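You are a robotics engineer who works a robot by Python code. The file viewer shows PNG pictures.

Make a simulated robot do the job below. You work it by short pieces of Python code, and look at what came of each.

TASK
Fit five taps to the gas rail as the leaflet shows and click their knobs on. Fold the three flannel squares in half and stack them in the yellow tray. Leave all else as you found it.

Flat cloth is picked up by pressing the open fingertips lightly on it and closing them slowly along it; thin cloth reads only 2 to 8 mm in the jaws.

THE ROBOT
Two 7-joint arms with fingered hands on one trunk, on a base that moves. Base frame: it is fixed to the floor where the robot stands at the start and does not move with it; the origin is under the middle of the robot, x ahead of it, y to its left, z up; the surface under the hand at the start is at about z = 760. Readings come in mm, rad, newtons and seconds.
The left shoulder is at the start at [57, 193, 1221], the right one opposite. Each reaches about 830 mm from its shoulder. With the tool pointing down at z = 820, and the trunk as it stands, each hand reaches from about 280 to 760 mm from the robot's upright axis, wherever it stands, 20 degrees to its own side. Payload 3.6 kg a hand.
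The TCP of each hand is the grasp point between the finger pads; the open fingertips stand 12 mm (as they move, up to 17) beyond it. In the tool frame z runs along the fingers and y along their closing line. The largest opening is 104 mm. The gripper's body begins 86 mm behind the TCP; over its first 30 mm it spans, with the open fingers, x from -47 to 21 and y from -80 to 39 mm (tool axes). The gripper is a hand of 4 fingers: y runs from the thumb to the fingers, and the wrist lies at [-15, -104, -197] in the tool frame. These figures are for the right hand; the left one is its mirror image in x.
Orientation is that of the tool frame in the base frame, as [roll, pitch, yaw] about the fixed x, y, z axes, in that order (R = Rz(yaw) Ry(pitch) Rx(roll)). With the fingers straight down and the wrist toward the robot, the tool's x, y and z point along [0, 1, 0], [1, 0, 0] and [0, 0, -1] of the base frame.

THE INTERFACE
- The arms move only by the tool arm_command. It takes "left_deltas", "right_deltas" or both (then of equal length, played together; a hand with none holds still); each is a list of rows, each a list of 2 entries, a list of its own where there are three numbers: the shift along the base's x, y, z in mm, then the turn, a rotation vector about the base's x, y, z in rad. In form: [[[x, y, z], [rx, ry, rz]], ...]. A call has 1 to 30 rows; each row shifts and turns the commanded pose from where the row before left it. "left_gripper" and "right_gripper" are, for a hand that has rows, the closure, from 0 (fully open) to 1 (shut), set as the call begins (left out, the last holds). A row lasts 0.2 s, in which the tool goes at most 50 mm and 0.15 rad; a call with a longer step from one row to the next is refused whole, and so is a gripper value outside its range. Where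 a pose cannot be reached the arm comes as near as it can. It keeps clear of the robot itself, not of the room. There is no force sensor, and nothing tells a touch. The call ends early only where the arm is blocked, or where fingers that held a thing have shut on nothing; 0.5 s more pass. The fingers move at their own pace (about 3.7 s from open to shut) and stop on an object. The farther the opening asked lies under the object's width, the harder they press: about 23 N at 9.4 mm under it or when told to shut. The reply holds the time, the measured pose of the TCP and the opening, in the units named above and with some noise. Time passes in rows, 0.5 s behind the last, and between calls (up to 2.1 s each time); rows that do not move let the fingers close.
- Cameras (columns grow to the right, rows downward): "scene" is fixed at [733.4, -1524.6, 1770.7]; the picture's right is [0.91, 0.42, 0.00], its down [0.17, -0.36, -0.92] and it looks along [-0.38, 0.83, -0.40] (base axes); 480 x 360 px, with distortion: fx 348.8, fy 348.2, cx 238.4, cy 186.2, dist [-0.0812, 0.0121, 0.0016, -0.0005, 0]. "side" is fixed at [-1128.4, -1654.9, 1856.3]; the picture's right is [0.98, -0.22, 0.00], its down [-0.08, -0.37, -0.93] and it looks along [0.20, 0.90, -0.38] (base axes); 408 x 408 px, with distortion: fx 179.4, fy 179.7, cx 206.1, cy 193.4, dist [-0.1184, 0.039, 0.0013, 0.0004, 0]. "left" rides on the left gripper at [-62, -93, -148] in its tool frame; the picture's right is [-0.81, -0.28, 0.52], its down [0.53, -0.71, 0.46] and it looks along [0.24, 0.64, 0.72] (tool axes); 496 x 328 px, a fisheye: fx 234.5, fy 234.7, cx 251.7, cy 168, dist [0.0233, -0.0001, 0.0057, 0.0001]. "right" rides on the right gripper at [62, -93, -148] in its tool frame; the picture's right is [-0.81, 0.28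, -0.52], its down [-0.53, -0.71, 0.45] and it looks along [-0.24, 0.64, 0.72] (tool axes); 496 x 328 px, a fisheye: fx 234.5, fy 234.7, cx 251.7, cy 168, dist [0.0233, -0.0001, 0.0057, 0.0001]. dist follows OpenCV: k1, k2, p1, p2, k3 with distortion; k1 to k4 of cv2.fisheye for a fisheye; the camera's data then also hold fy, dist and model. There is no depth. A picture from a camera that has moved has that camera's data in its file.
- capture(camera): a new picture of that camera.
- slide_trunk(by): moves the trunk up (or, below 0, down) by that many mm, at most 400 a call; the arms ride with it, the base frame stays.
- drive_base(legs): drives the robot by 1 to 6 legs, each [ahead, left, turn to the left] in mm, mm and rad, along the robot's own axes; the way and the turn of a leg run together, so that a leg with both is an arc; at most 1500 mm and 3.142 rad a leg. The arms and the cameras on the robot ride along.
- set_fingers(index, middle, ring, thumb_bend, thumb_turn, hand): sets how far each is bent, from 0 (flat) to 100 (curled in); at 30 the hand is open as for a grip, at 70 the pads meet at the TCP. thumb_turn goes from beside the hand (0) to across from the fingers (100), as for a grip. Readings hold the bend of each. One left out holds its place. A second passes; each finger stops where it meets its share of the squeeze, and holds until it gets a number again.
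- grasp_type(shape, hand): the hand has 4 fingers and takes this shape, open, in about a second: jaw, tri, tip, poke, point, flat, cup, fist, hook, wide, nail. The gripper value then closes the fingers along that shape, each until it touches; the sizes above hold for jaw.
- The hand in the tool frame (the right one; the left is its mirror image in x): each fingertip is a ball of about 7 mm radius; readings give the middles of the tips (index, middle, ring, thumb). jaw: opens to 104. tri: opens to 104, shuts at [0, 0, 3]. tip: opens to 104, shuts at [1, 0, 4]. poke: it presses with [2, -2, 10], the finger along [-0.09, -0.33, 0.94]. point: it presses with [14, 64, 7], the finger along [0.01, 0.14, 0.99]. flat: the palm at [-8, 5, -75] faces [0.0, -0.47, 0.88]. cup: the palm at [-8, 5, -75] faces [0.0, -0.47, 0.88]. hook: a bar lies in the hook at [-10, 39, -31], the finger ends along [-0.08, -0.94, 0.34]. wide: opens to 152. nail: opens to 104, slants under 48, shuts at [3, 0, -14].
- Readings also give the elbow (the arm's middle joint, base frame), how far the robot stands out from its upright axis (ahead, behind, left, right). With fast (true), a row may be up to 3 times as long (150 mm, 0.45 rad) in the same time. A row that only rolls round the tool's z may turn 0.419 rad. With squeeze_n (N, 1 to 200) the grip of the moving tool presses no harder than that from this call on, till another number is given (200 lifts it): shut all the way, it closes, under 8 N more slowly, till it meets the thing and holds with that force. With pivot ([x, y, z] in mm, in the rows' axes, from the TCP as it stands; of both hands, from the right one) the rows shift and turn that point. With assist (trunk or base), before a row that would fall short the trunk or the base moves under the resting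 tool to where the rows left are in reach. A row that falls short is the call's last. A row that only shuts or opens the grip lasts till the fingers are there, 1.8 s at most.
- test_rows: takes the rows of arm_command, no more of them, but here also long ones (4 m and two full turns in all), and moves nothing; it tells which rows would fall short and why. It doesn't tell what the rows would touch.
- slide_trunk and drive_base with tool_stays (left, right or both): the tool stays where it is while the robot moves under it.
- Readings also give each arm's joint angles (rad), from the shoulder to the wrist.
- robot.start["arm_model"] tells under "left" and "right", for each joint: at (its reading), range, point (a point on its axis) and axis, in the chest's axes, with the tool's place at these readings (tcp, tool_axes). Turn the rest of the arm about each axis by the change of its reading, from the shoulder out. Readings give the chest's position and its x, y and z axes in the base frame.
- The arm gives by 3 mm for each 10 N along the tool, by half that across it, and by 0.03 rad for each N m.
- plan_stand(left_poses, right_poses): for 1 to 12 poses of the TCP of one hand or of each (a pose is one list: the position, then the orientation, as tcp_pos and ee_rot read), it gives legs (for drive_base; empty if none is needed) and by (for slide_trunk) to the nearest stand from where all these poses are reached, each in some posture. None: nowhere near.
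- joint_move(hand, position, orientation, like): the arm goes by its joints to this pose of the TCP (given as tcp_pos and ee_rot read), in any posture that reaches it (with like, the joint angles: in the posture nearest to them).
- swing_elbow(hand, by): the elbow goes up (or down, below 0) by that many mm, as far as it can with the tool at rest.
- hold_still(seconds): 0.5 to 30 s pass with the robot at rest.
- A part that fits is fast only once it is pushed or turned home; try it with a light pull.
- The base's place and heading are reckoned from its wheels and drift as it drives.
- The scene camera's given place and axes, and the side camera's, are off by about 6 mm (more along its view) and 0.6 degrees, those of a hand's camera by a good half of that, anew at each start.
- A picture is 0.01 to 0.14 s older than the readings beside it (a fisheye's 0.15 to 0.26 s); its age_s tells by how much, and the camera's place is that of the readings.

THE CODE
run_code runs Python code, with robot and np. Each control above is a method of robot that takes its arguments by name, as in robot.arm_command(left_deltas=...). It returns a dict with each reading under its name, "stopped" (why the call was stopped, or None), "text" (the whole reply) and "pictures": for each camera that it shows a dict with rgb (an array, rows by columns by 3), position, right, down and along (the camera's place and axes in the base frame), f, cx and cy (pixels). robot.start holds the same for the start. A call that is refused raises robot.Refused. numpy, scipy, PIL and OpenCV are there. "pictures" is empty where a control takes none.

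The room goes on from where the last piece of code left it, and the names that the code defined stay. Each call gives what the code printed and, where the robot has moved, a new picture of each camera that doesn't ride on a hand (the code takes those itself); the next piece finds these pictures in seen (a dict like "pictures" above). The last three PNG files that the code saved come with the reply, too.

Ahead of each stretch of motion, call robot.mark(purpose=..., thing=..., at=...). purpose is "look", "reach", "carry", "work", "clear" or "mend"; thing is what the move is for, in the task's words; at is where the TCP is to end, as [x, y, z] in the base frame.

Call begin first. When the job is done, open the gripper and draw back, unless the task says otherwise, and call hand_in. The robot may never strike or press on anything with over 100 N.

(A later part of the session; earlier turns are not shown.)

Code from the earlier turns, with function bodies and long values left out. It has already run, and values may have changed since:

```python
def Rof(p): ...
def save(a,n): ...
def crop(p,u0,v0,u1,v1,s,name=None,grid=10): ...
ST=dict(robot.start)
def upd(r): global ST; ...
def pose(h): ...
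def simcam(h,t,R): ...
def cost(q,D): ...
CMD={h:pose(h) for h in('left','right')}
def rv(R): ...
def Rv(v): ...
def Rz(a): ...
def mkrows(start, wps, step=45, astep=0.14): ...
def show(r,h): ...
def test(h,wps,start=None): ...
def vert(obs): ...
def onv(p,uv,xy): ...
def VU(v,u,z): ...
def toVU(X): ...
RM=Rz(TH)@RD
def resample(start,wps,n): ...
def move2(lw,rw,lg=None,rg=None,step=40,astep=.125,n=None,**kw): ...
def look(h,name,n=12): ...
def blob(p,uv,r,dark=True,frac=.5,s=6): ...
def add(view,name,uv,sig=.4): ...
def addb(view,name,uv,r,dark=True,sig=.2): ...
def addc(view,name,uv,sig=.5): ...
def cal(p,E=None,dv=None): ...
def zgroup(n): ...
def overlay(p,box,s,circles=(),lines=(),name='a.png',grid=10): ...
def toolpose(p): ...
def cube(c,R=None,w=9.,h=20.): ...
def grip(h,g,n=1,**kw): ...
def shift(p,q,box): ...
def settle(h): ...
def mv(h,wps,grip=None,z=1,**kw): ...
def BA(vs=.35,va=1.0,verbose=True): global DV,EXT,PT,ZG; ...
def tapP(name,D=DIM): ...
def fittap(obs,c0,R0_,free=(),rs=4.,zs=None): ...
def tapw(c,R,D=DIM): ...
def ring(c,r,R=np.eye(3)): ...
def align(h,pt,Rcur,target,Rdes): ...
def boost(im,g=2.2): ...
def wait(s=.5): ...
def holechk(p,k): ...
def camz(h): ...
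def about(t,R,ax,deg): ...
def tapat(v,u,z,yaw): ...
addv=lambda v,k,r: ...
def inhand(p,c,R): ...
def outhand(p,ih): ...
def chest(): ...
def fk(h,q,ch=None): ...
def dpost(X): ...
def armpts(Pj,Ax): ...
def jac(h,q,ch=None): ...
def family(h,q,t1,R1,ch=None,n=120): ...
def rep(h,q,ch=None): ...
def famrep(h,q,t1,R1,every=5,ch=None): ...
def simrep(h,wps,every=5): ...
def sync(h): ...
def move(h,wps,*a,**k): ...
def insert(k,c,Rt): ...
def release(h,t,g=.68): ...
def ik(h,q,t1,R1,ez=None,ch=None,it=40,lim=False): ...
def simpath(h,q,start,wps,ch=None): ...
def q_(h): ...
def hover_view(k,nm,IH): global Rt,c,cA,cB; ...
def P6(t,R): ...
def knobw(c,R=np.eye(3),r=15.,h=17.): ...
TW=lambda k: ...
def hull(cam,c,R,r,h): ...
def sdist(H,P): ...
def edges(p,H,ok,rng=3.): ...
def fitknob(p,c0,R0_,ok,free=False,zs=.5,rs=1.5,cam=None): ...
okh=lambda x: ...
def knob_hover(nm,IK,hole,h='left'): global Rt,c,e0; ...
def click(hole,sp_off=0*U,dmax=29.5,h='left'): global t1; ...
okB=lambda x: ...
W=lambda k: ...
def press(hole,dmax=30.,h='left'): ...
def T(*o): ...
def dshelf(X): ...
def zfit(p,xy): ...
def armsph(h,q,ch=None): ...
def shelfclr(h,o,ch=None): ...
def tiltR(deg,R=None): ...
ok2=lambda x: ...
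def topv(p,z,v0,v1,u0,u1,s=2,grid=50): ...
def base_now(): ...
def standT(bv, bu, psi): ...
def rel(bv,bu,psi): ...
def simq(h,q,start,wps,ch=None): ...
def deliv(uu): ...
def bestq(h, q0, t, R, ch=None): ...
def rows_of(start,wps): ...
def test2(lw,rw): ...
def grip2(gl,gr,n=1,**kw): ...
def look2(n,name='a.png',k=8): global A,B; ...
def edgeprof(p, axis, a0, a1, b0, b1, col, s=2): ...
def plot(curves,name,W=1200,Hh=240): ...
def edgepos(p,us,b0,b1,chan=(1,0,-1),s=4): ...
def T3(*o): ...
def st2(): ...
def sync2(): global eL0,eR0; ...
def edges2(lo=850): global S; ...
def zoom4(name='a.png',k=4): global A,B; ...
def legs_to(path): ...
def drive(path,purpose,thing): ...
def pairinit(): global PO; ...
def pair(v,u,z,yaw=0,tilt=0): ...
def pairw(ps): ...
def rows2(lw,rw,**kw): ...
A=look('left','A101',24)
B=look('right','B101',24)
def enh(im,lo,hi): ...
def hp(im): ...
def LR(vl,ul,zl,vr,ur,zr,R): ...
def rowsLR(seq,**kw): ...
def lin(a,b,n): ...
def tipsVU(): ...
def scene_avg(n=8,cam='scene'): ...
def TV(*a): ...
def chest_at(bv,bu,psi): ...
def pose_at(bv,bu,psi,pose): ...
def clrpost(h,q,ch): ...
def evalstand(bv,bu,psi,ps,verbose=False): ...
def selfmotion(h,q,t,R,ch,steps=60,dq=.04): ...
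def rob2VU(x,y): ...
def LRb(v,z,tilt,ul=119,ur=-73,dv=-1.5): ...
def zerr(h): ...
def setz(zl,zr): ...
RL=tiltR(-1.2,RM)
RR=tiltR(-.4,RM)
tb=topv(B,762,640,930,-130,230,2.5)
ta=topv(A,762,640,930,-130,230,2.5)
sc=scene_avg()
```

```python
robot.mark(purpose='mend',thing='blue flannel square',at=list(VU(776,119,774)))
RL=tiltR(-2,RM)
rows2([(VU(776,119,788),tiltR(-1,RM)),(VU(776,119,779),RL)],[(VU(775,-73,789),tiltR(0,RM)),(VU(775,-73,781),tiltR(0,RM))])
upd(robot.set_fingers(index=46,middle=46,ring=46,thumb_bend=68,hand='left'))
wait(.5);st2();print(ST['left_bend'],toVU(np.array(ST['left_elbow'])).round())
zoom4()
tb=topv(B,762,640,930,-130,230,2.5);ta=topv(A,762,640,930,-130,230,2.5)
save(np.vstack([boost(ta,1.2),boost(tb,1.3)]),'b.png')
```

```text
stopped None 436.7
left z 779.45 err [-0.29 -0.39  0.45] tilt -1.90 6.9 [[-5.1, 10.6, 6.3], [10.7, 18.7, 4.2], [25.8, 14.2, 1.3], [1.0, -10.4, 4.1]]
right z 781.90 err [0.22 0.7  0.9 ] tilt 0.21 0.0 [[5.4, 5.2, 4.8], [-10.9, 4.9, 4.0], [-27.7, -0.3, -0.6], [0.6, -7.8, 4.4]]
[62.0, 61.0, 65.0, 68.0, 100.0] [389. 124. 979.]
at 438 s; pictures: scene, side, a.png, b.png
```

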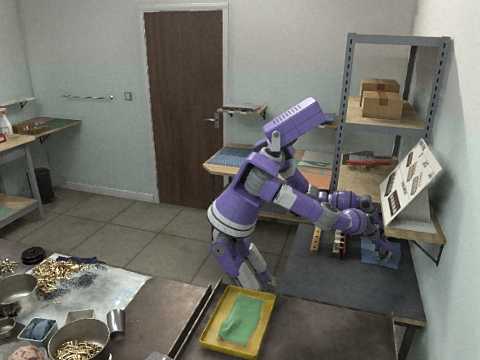

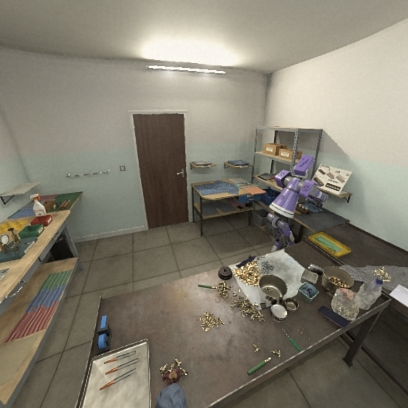

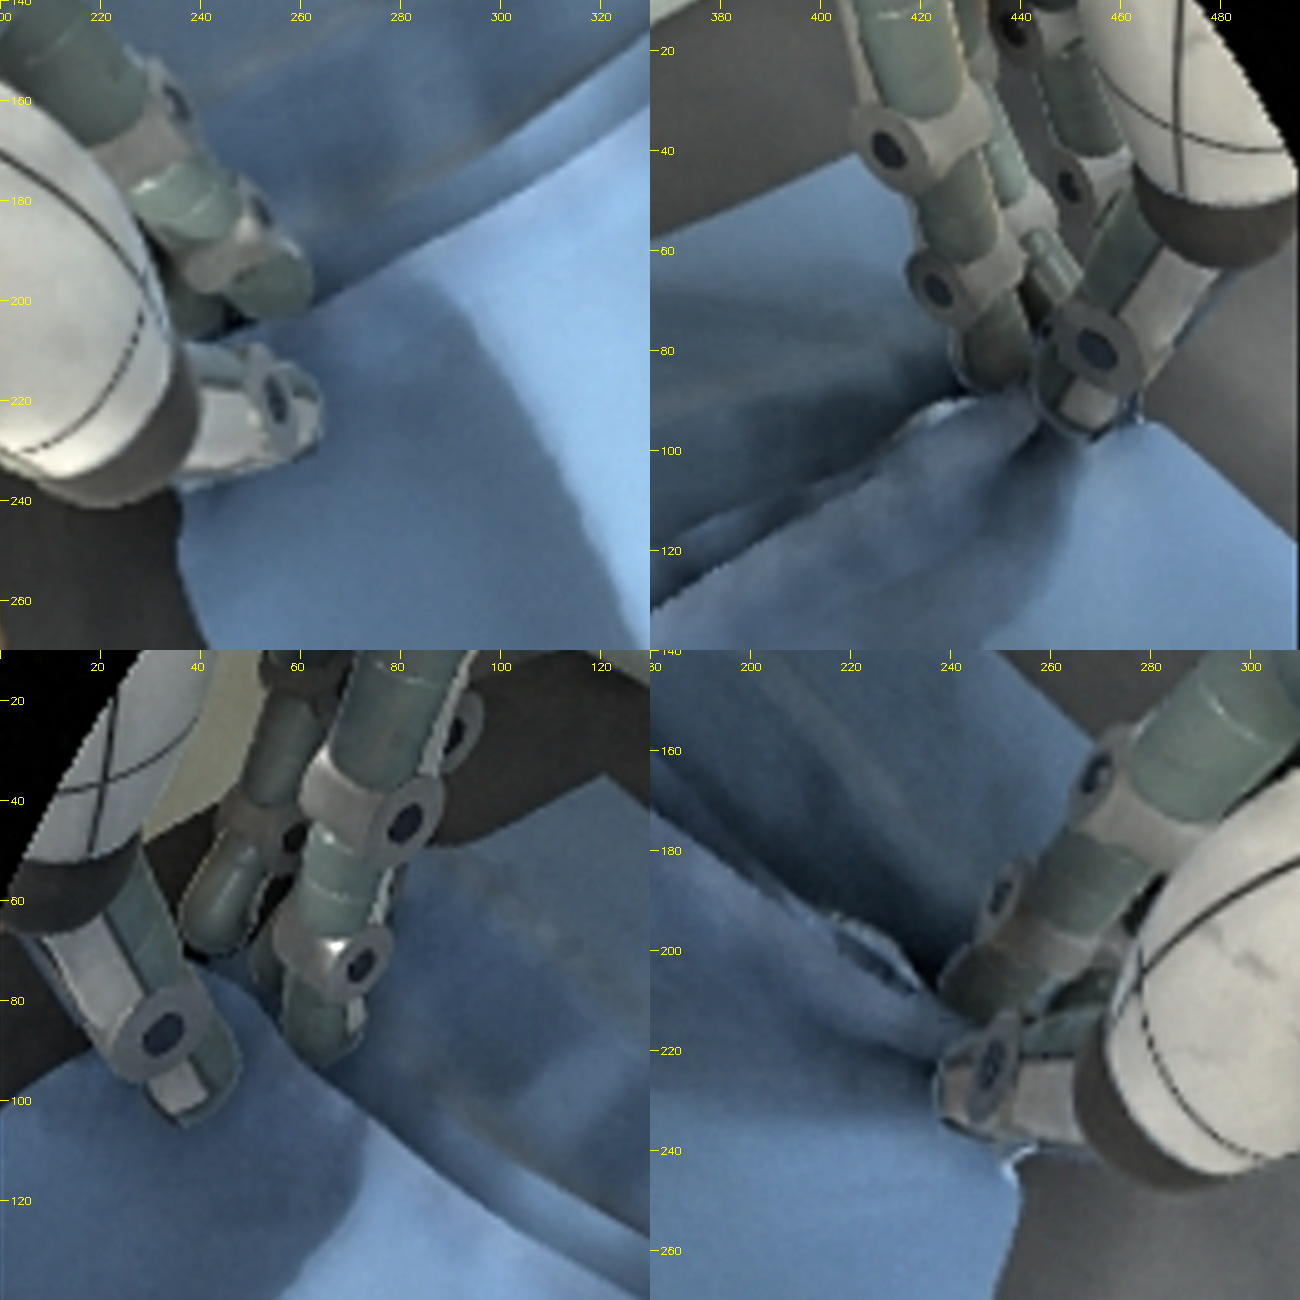

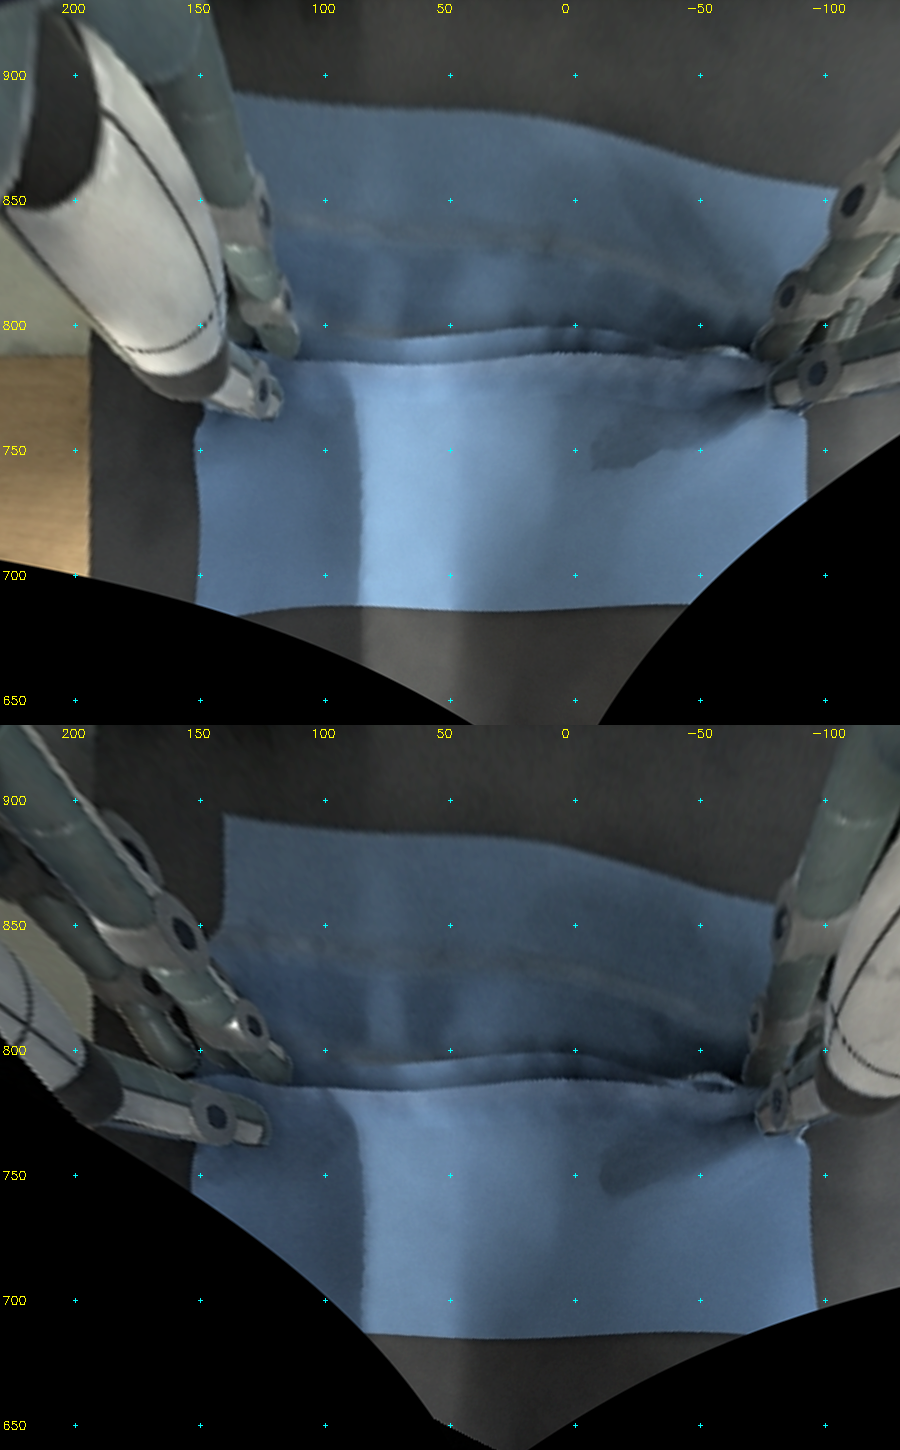

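```python
wait(1.0);st2();print(ST['left_bend'])
zoom4()
```

```text
left z 779.44 err [-0.32 -0.5   0.44] tilt -1.91 6.4 [[-3.9, 9.6, 6.2], [10.7, 33.1, 3.9], [26.1, 26.7, 0.8], [2.4, -9.6, 3.2]]
right z 781.90 err [0.22 0.7  0.9 ] tilt 0.21 0.0 [[5.4, 5.2, 4.8], [-10.9, 4.9, 4.0], [-27.7, -0.3, -0.6], [0.6, -7.8, 4.4]]
[62.0, 50.0, 55.0, 68.0, 100.0]
at 439 s; pictures: scene, side, a.png
```

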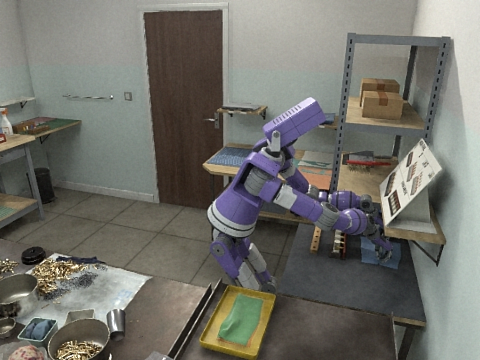

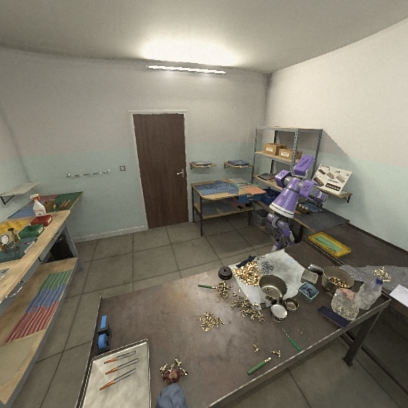

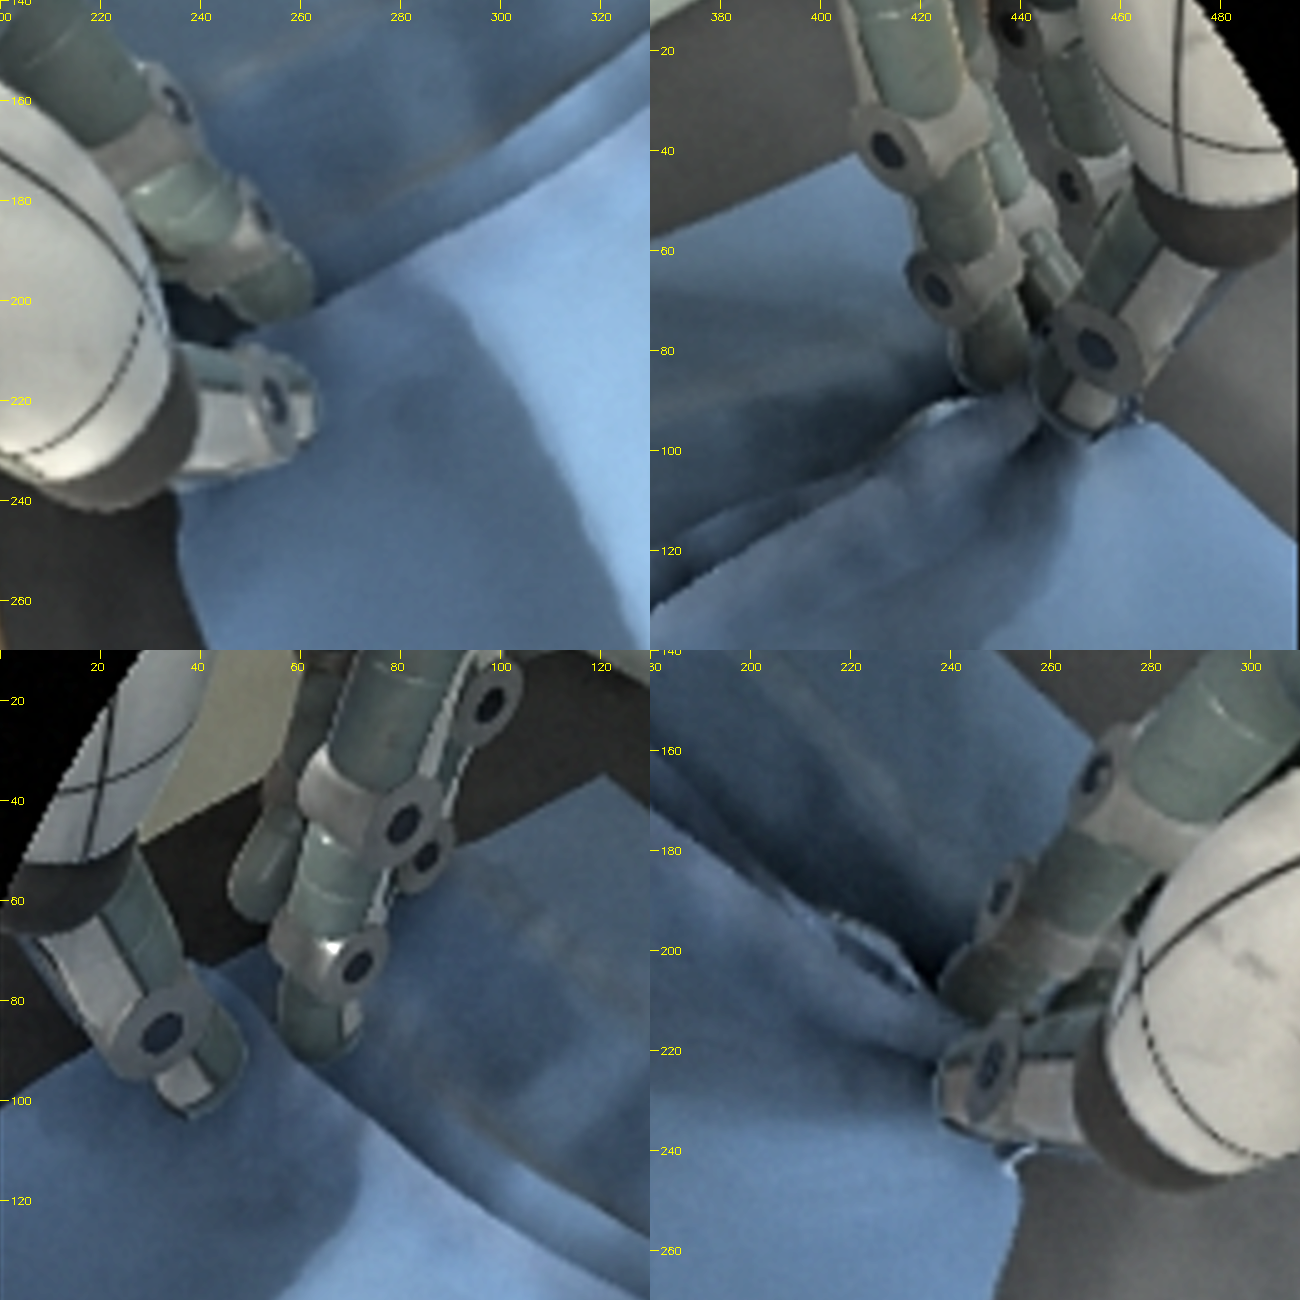

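```python
r=upd(robot.set_fingers(index=46,middle=46,ring=46,hand='left'));print(r['text'][:300])
wait(.5);st2();print(ST['left_bend'])
zoom4()
tb=topv(B,762,640,930,-130,230,2.5);ta=topv(A,762,640,930,-130,230,2.5)
save(np.vstack([boost(ta,1.2),boost(tb,1.3)]),'b.png')
```

```text
time: 440.8
left_tcp_pos: [754.4, 215.4, 779.9]
left_ee_rot: [-3.108, -0.005, 1.698]
left_grip_width: 14.8
left_shape: fingers
left_bend: [59.0, 46.0, 46.0, 68.0, 100.0]
left_fingertips: [[-5.3, 18.2, 5.3], [10.8, 38.2, 3.8], [26.9, 38.3, 1.2], [2.4, -9.6, 3.2]]
left_joint angles: [0.97, 0.232, -0.1
left z 779.44 err [-0.31 -0.39  0.44] tilt -1.91 19.0 [[-5.5, 23.4, 5.3], [10.8, 38.2, 3.8], [26.9, 38.3, 1.2], [2.4, -9.6, 3.2]]
right z 781.90 err [0.22 0.7  0.9 ] tilt 0.21 0.0 [[5.4, 5.2, 4.8], [-10.9, 4.9, 4.0], [-27.7, -0.3, -0.6], [0.6, -7.8, 4.4]]
[56.0, 46.0, 46.0, 68.0, 100.0]
at 441 s; pictures: scene, side, a.png, b.png
```

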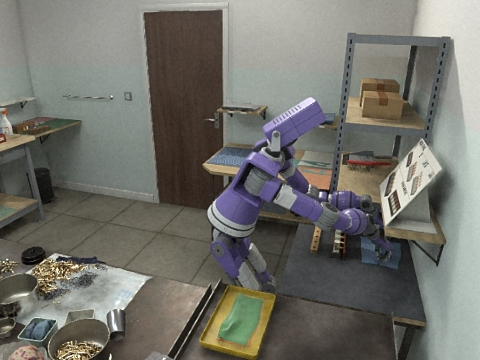

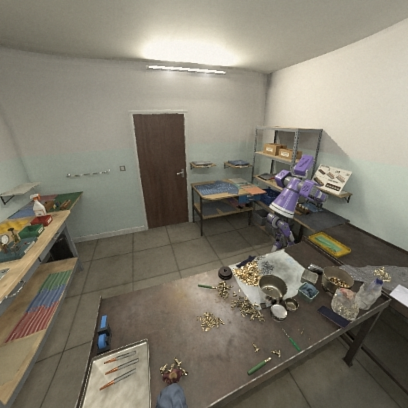

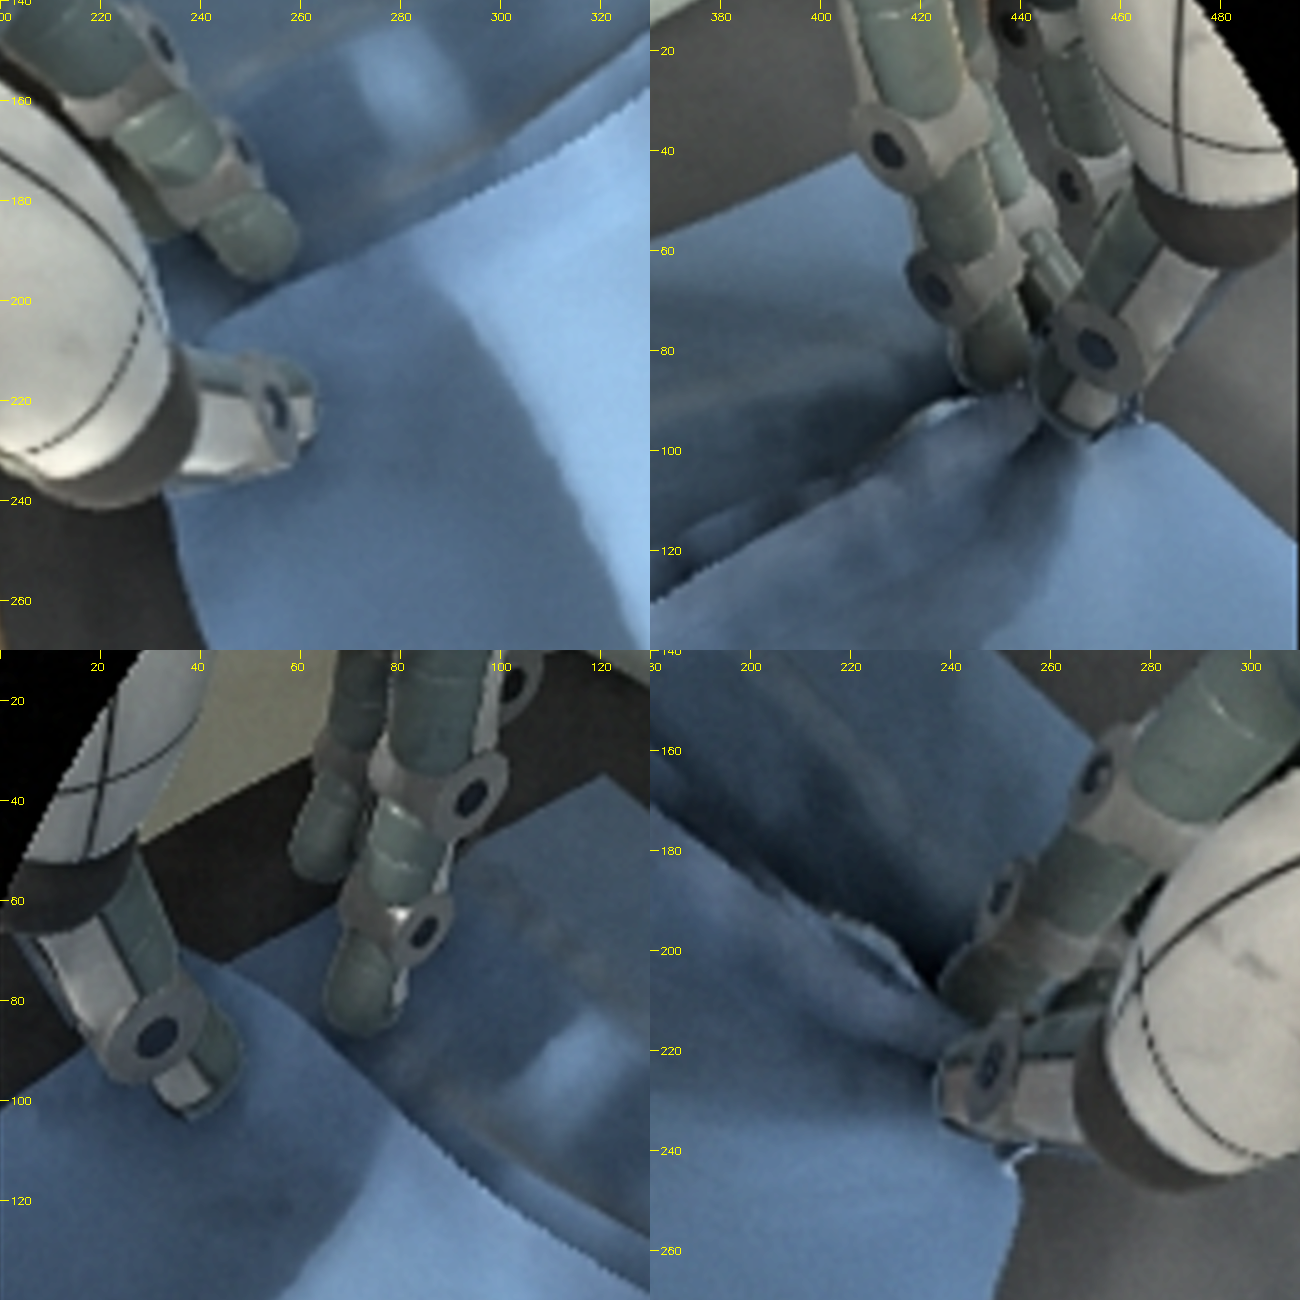

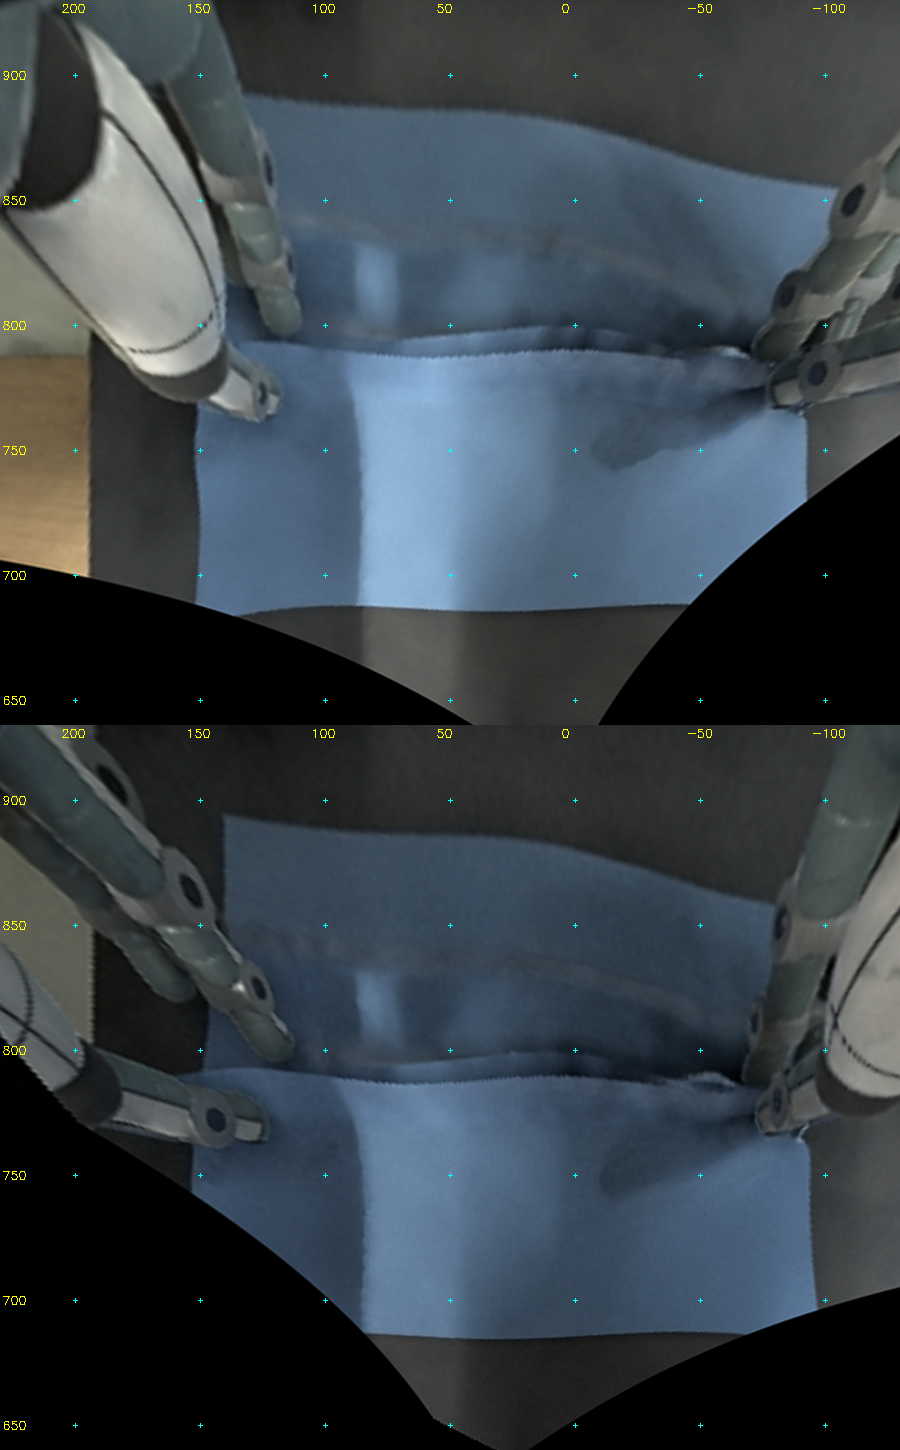

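```python
def rowL(v,u,z,tilt,**kw):
    w=(VU(v,u,z),tiltR(tilt,RM))
    r=upd(robot.arm_command(left_deltas=rows_of(CMD['left'],[w]),**kw));CMD['left']=w;print(r['stopped'],r['time'])
wait(1.2);print(ST['left_bend'],ST['left_fingertips'])
rowL(775,117,773.5,-2,squeeze_n=20)
wait(.5);st2();print(ST['left_bend'])
zoom4()
```

```text
[50.0, 46.0, 46.0, 69.0, 100.0] [[-5.6, 32.6, 4.7], [10.8, 38.2, 3.8], [26.9, 38.3, 1.2], [2.4, -9.6, 3.2]]
None 443.1
left z 773.95 err [0.12 0.19 0.45] tilt -1.90 33.9 [[-6.1, 38.1, 3.7], [10.2, 39.2, 4.4], [26.9, 38.3, 1.2], [2.4, -9.6, 3.2]]
right z 781.90 err [0.22 0.7  0.9 ] tilt 0.21 0.0 [[5.4, 5.2, 4.8], [-10.9, 4.9, 4.0], [-27.7, -0.3, -0.6], [0.6, -7.8, 4.4]]
[46.0, 46.0, 46.0, 68.0, 100.0]
at 444 s; pictures: scene, side, a.png
```

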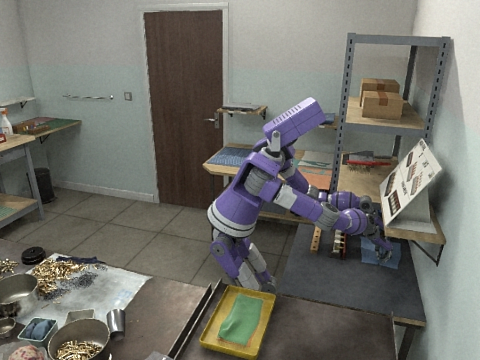

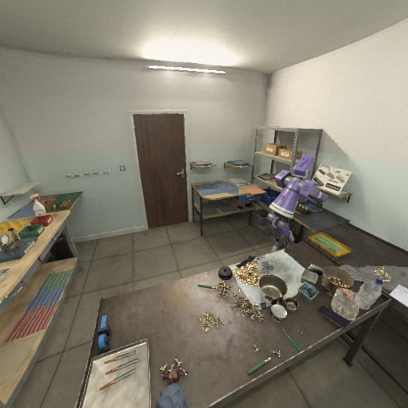

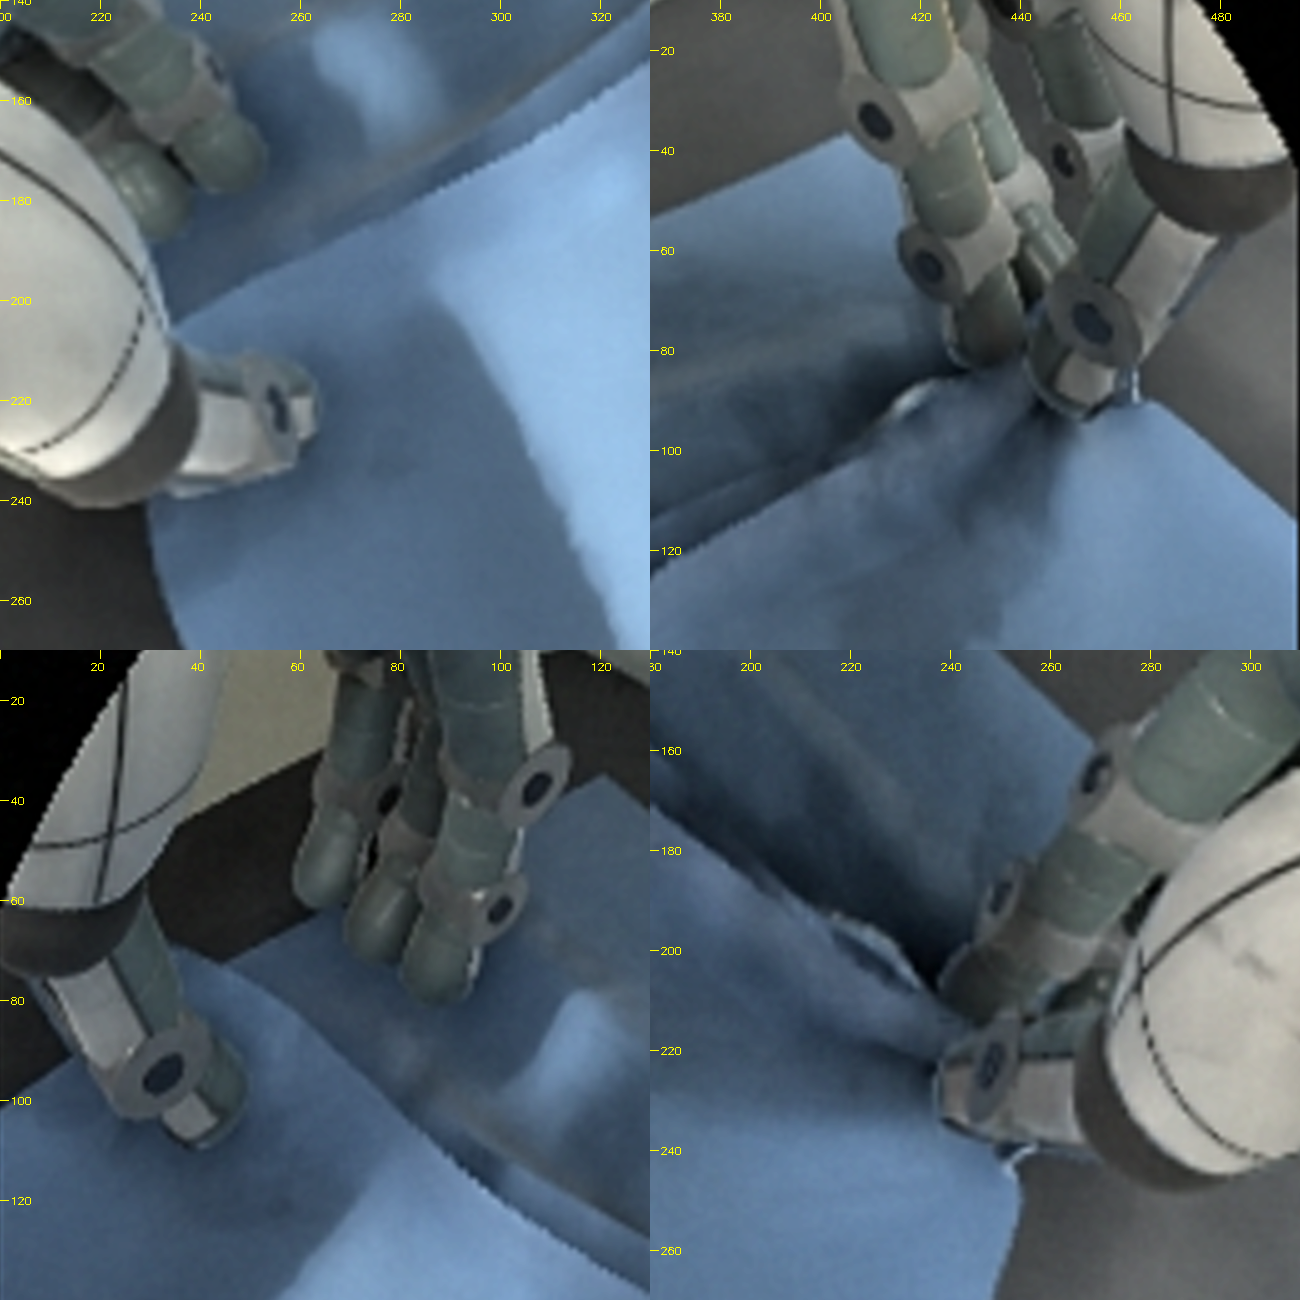

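```python
rowL(775,117,772.2,-2)
wait(.5);print(np.round(zerr('left'),2))
upd(robot.set_fingers(index=54,middle=54,ring=54,hand='left'))
wait(.5);st2();print(ST['left_bend'])
zoom4()
tb=topv(B,762,640,930,-130,230,2.5);ta=topv(A,762,640,930,-130,230,2.5)
save(np.vstack([boost(ta,1.2),boost(tb,1.3)]),'b.png')
```

```text
None 444.0
[773.22   1.02  -1.75]
left z 773.23 err [ 0.43 -0.18  1.03] tilt -1.74 23.7 [[-6.0, 27.7, 4.3], [11.4, 29.6, 4.6], [26.5, 27.4, 1.0], [2.4, -9.6, 3.2]]
right z 781.89 err [0.2  0.61 0.89] tilt 0.21 0.0 [[5.4, 5.2, 4.8], [-10.9, 4.9, 4.0], [-27.7, -0.3, -0.6], [0.6, -7.8, 4.4]]
[54.0, 52.0, 54.0, 68.0, 100.0]
at 446 s; pictures: scene, side, a.png, b.png
```

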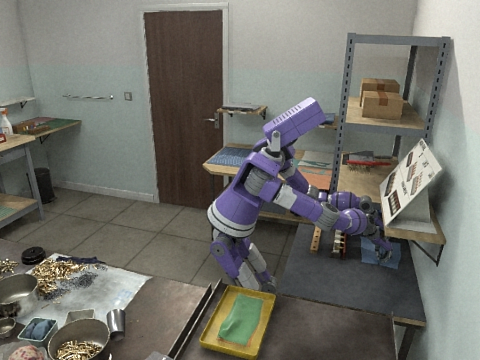

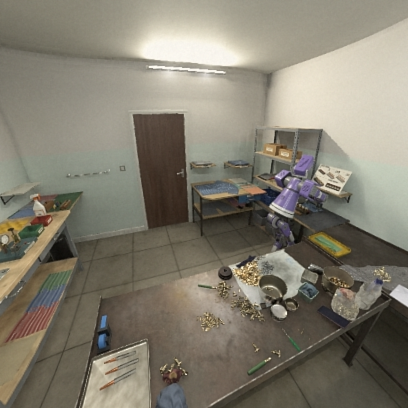

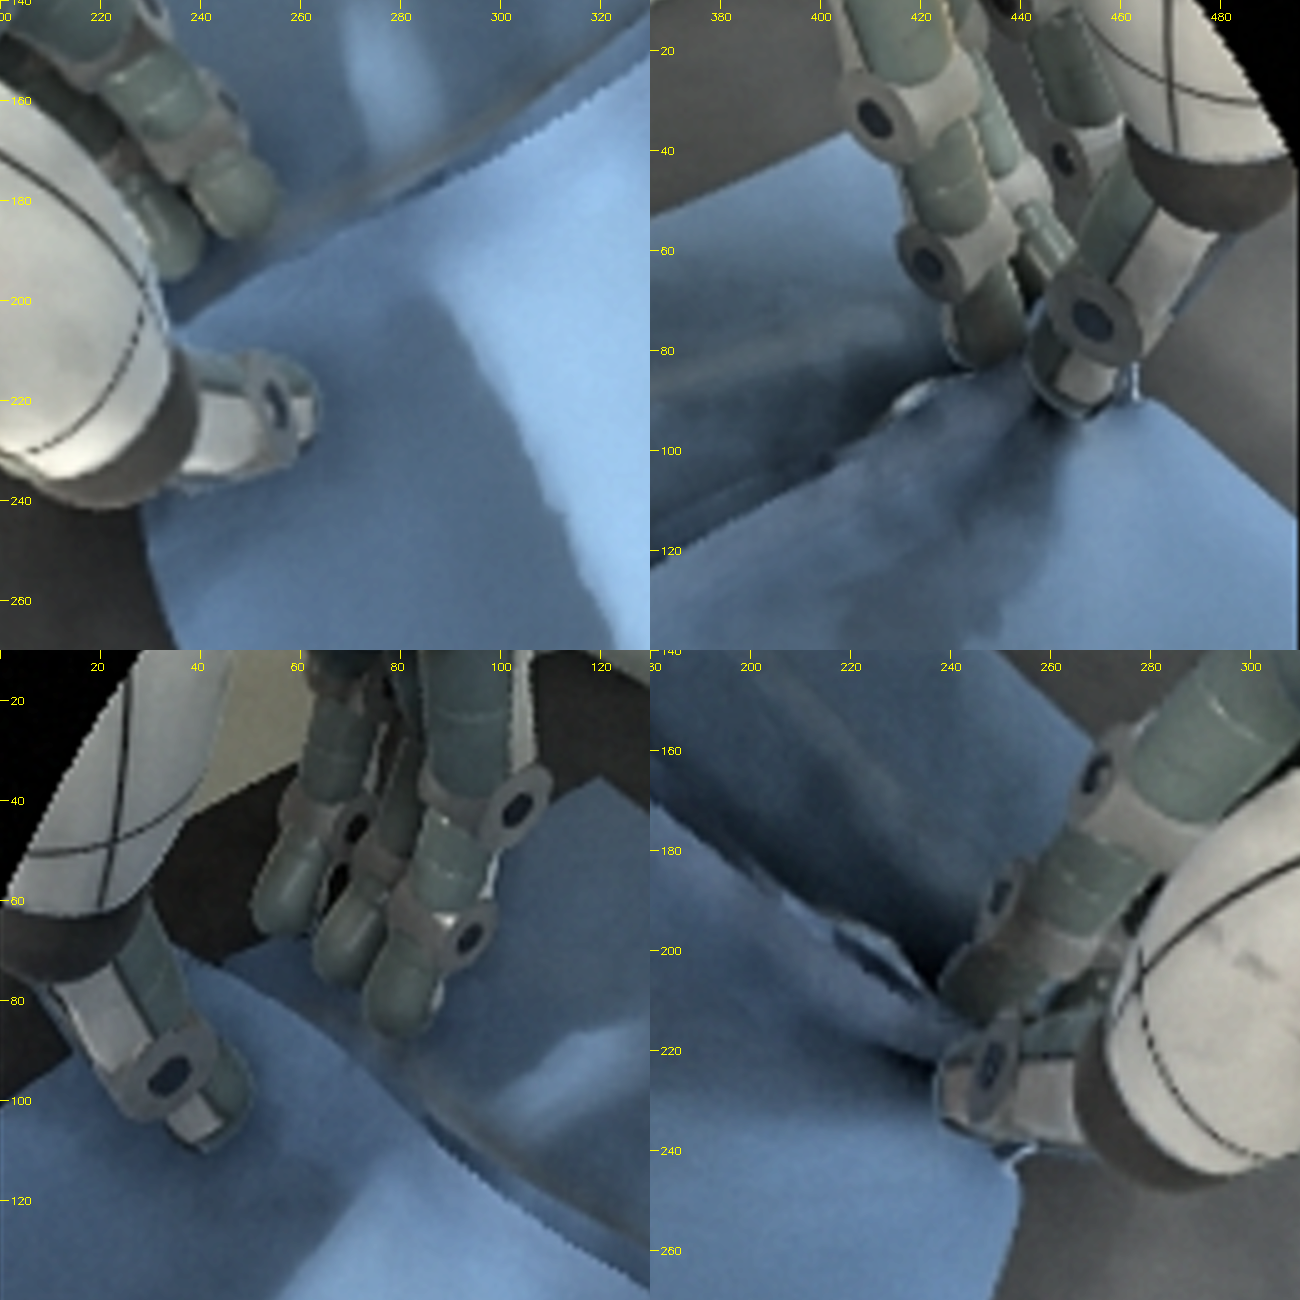

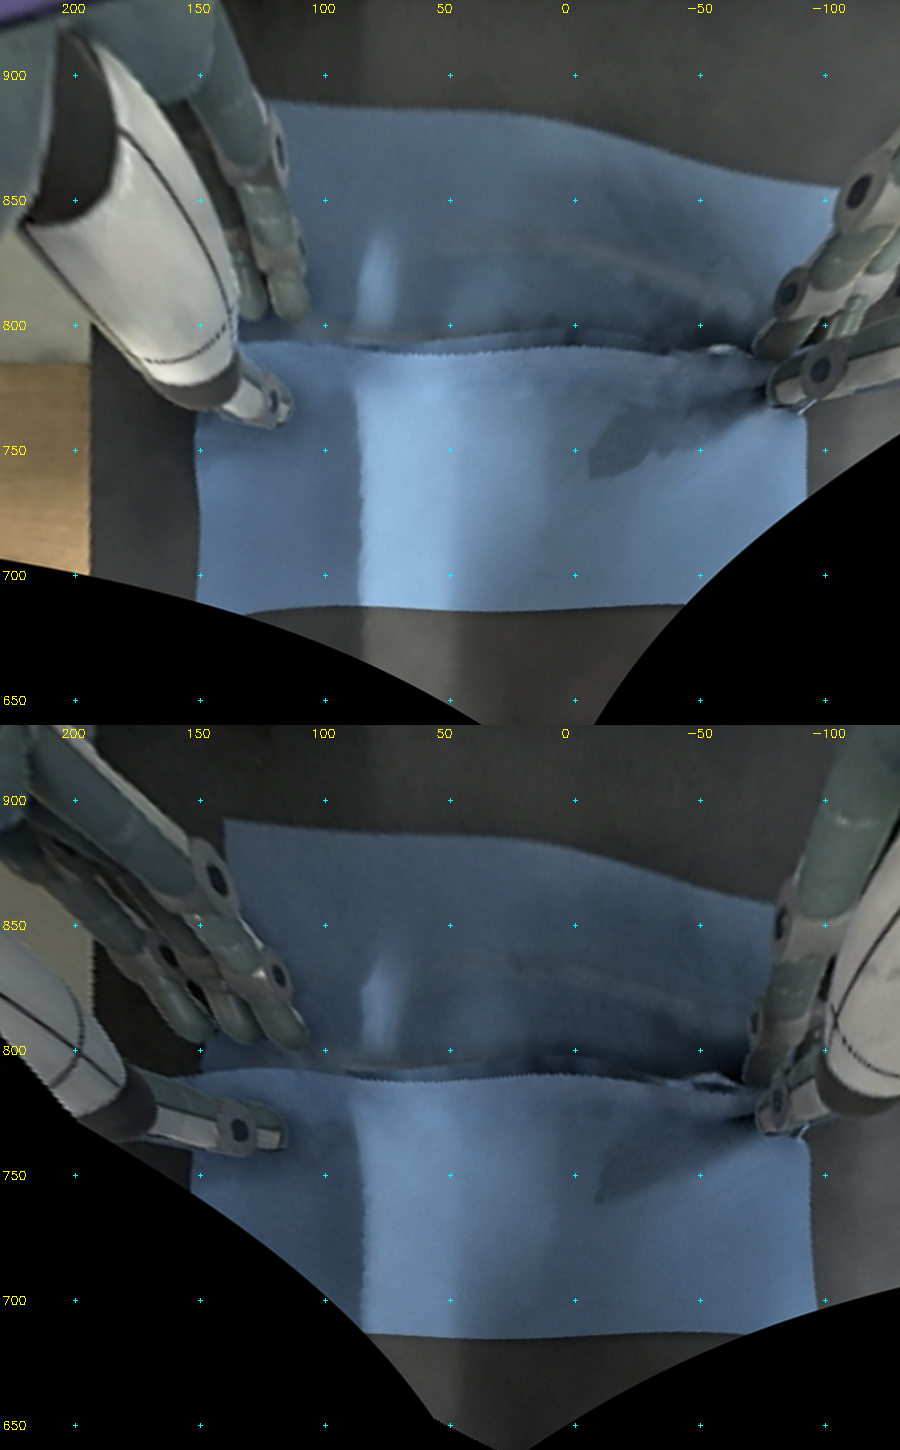

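```python
upd(robot.set_fingers(index=63,middle=63,ring=63,hand='left'))
wait(.7);st2();print(ST['left_bend'])
zoom4()
tb=topv(B,762,640,930,-130,230,2.5);ta=topv(A,762,640,930,-130,230,2.5)
save(np.vstack([boost(ta,1.2),boost(tb,1.3)]),'b.png')
```

```text
left z 772.90 err [0.08 0.   0.7 ] tilt -1.86 12.7 [[-7.0, 15.9, 3.6], [11.1, 15.8, 4.1], [25.4, 17.0, 0.9], [2.4, -9.6, 3.2]]
right z 781.90 err [0.21 0.6  0.9 ] tilt 0.21 0.0 [[5.4, 5.2, 4.8], [-10.9, 4.9, 4.0], [-27.7, -0.3, -0.6], [0.6, -7.8, 4.4]]
[63.0, 63.0, 63.0, 67.0, 100.0]
at 448 s; pictures: scene, side, a.png, b.png
```

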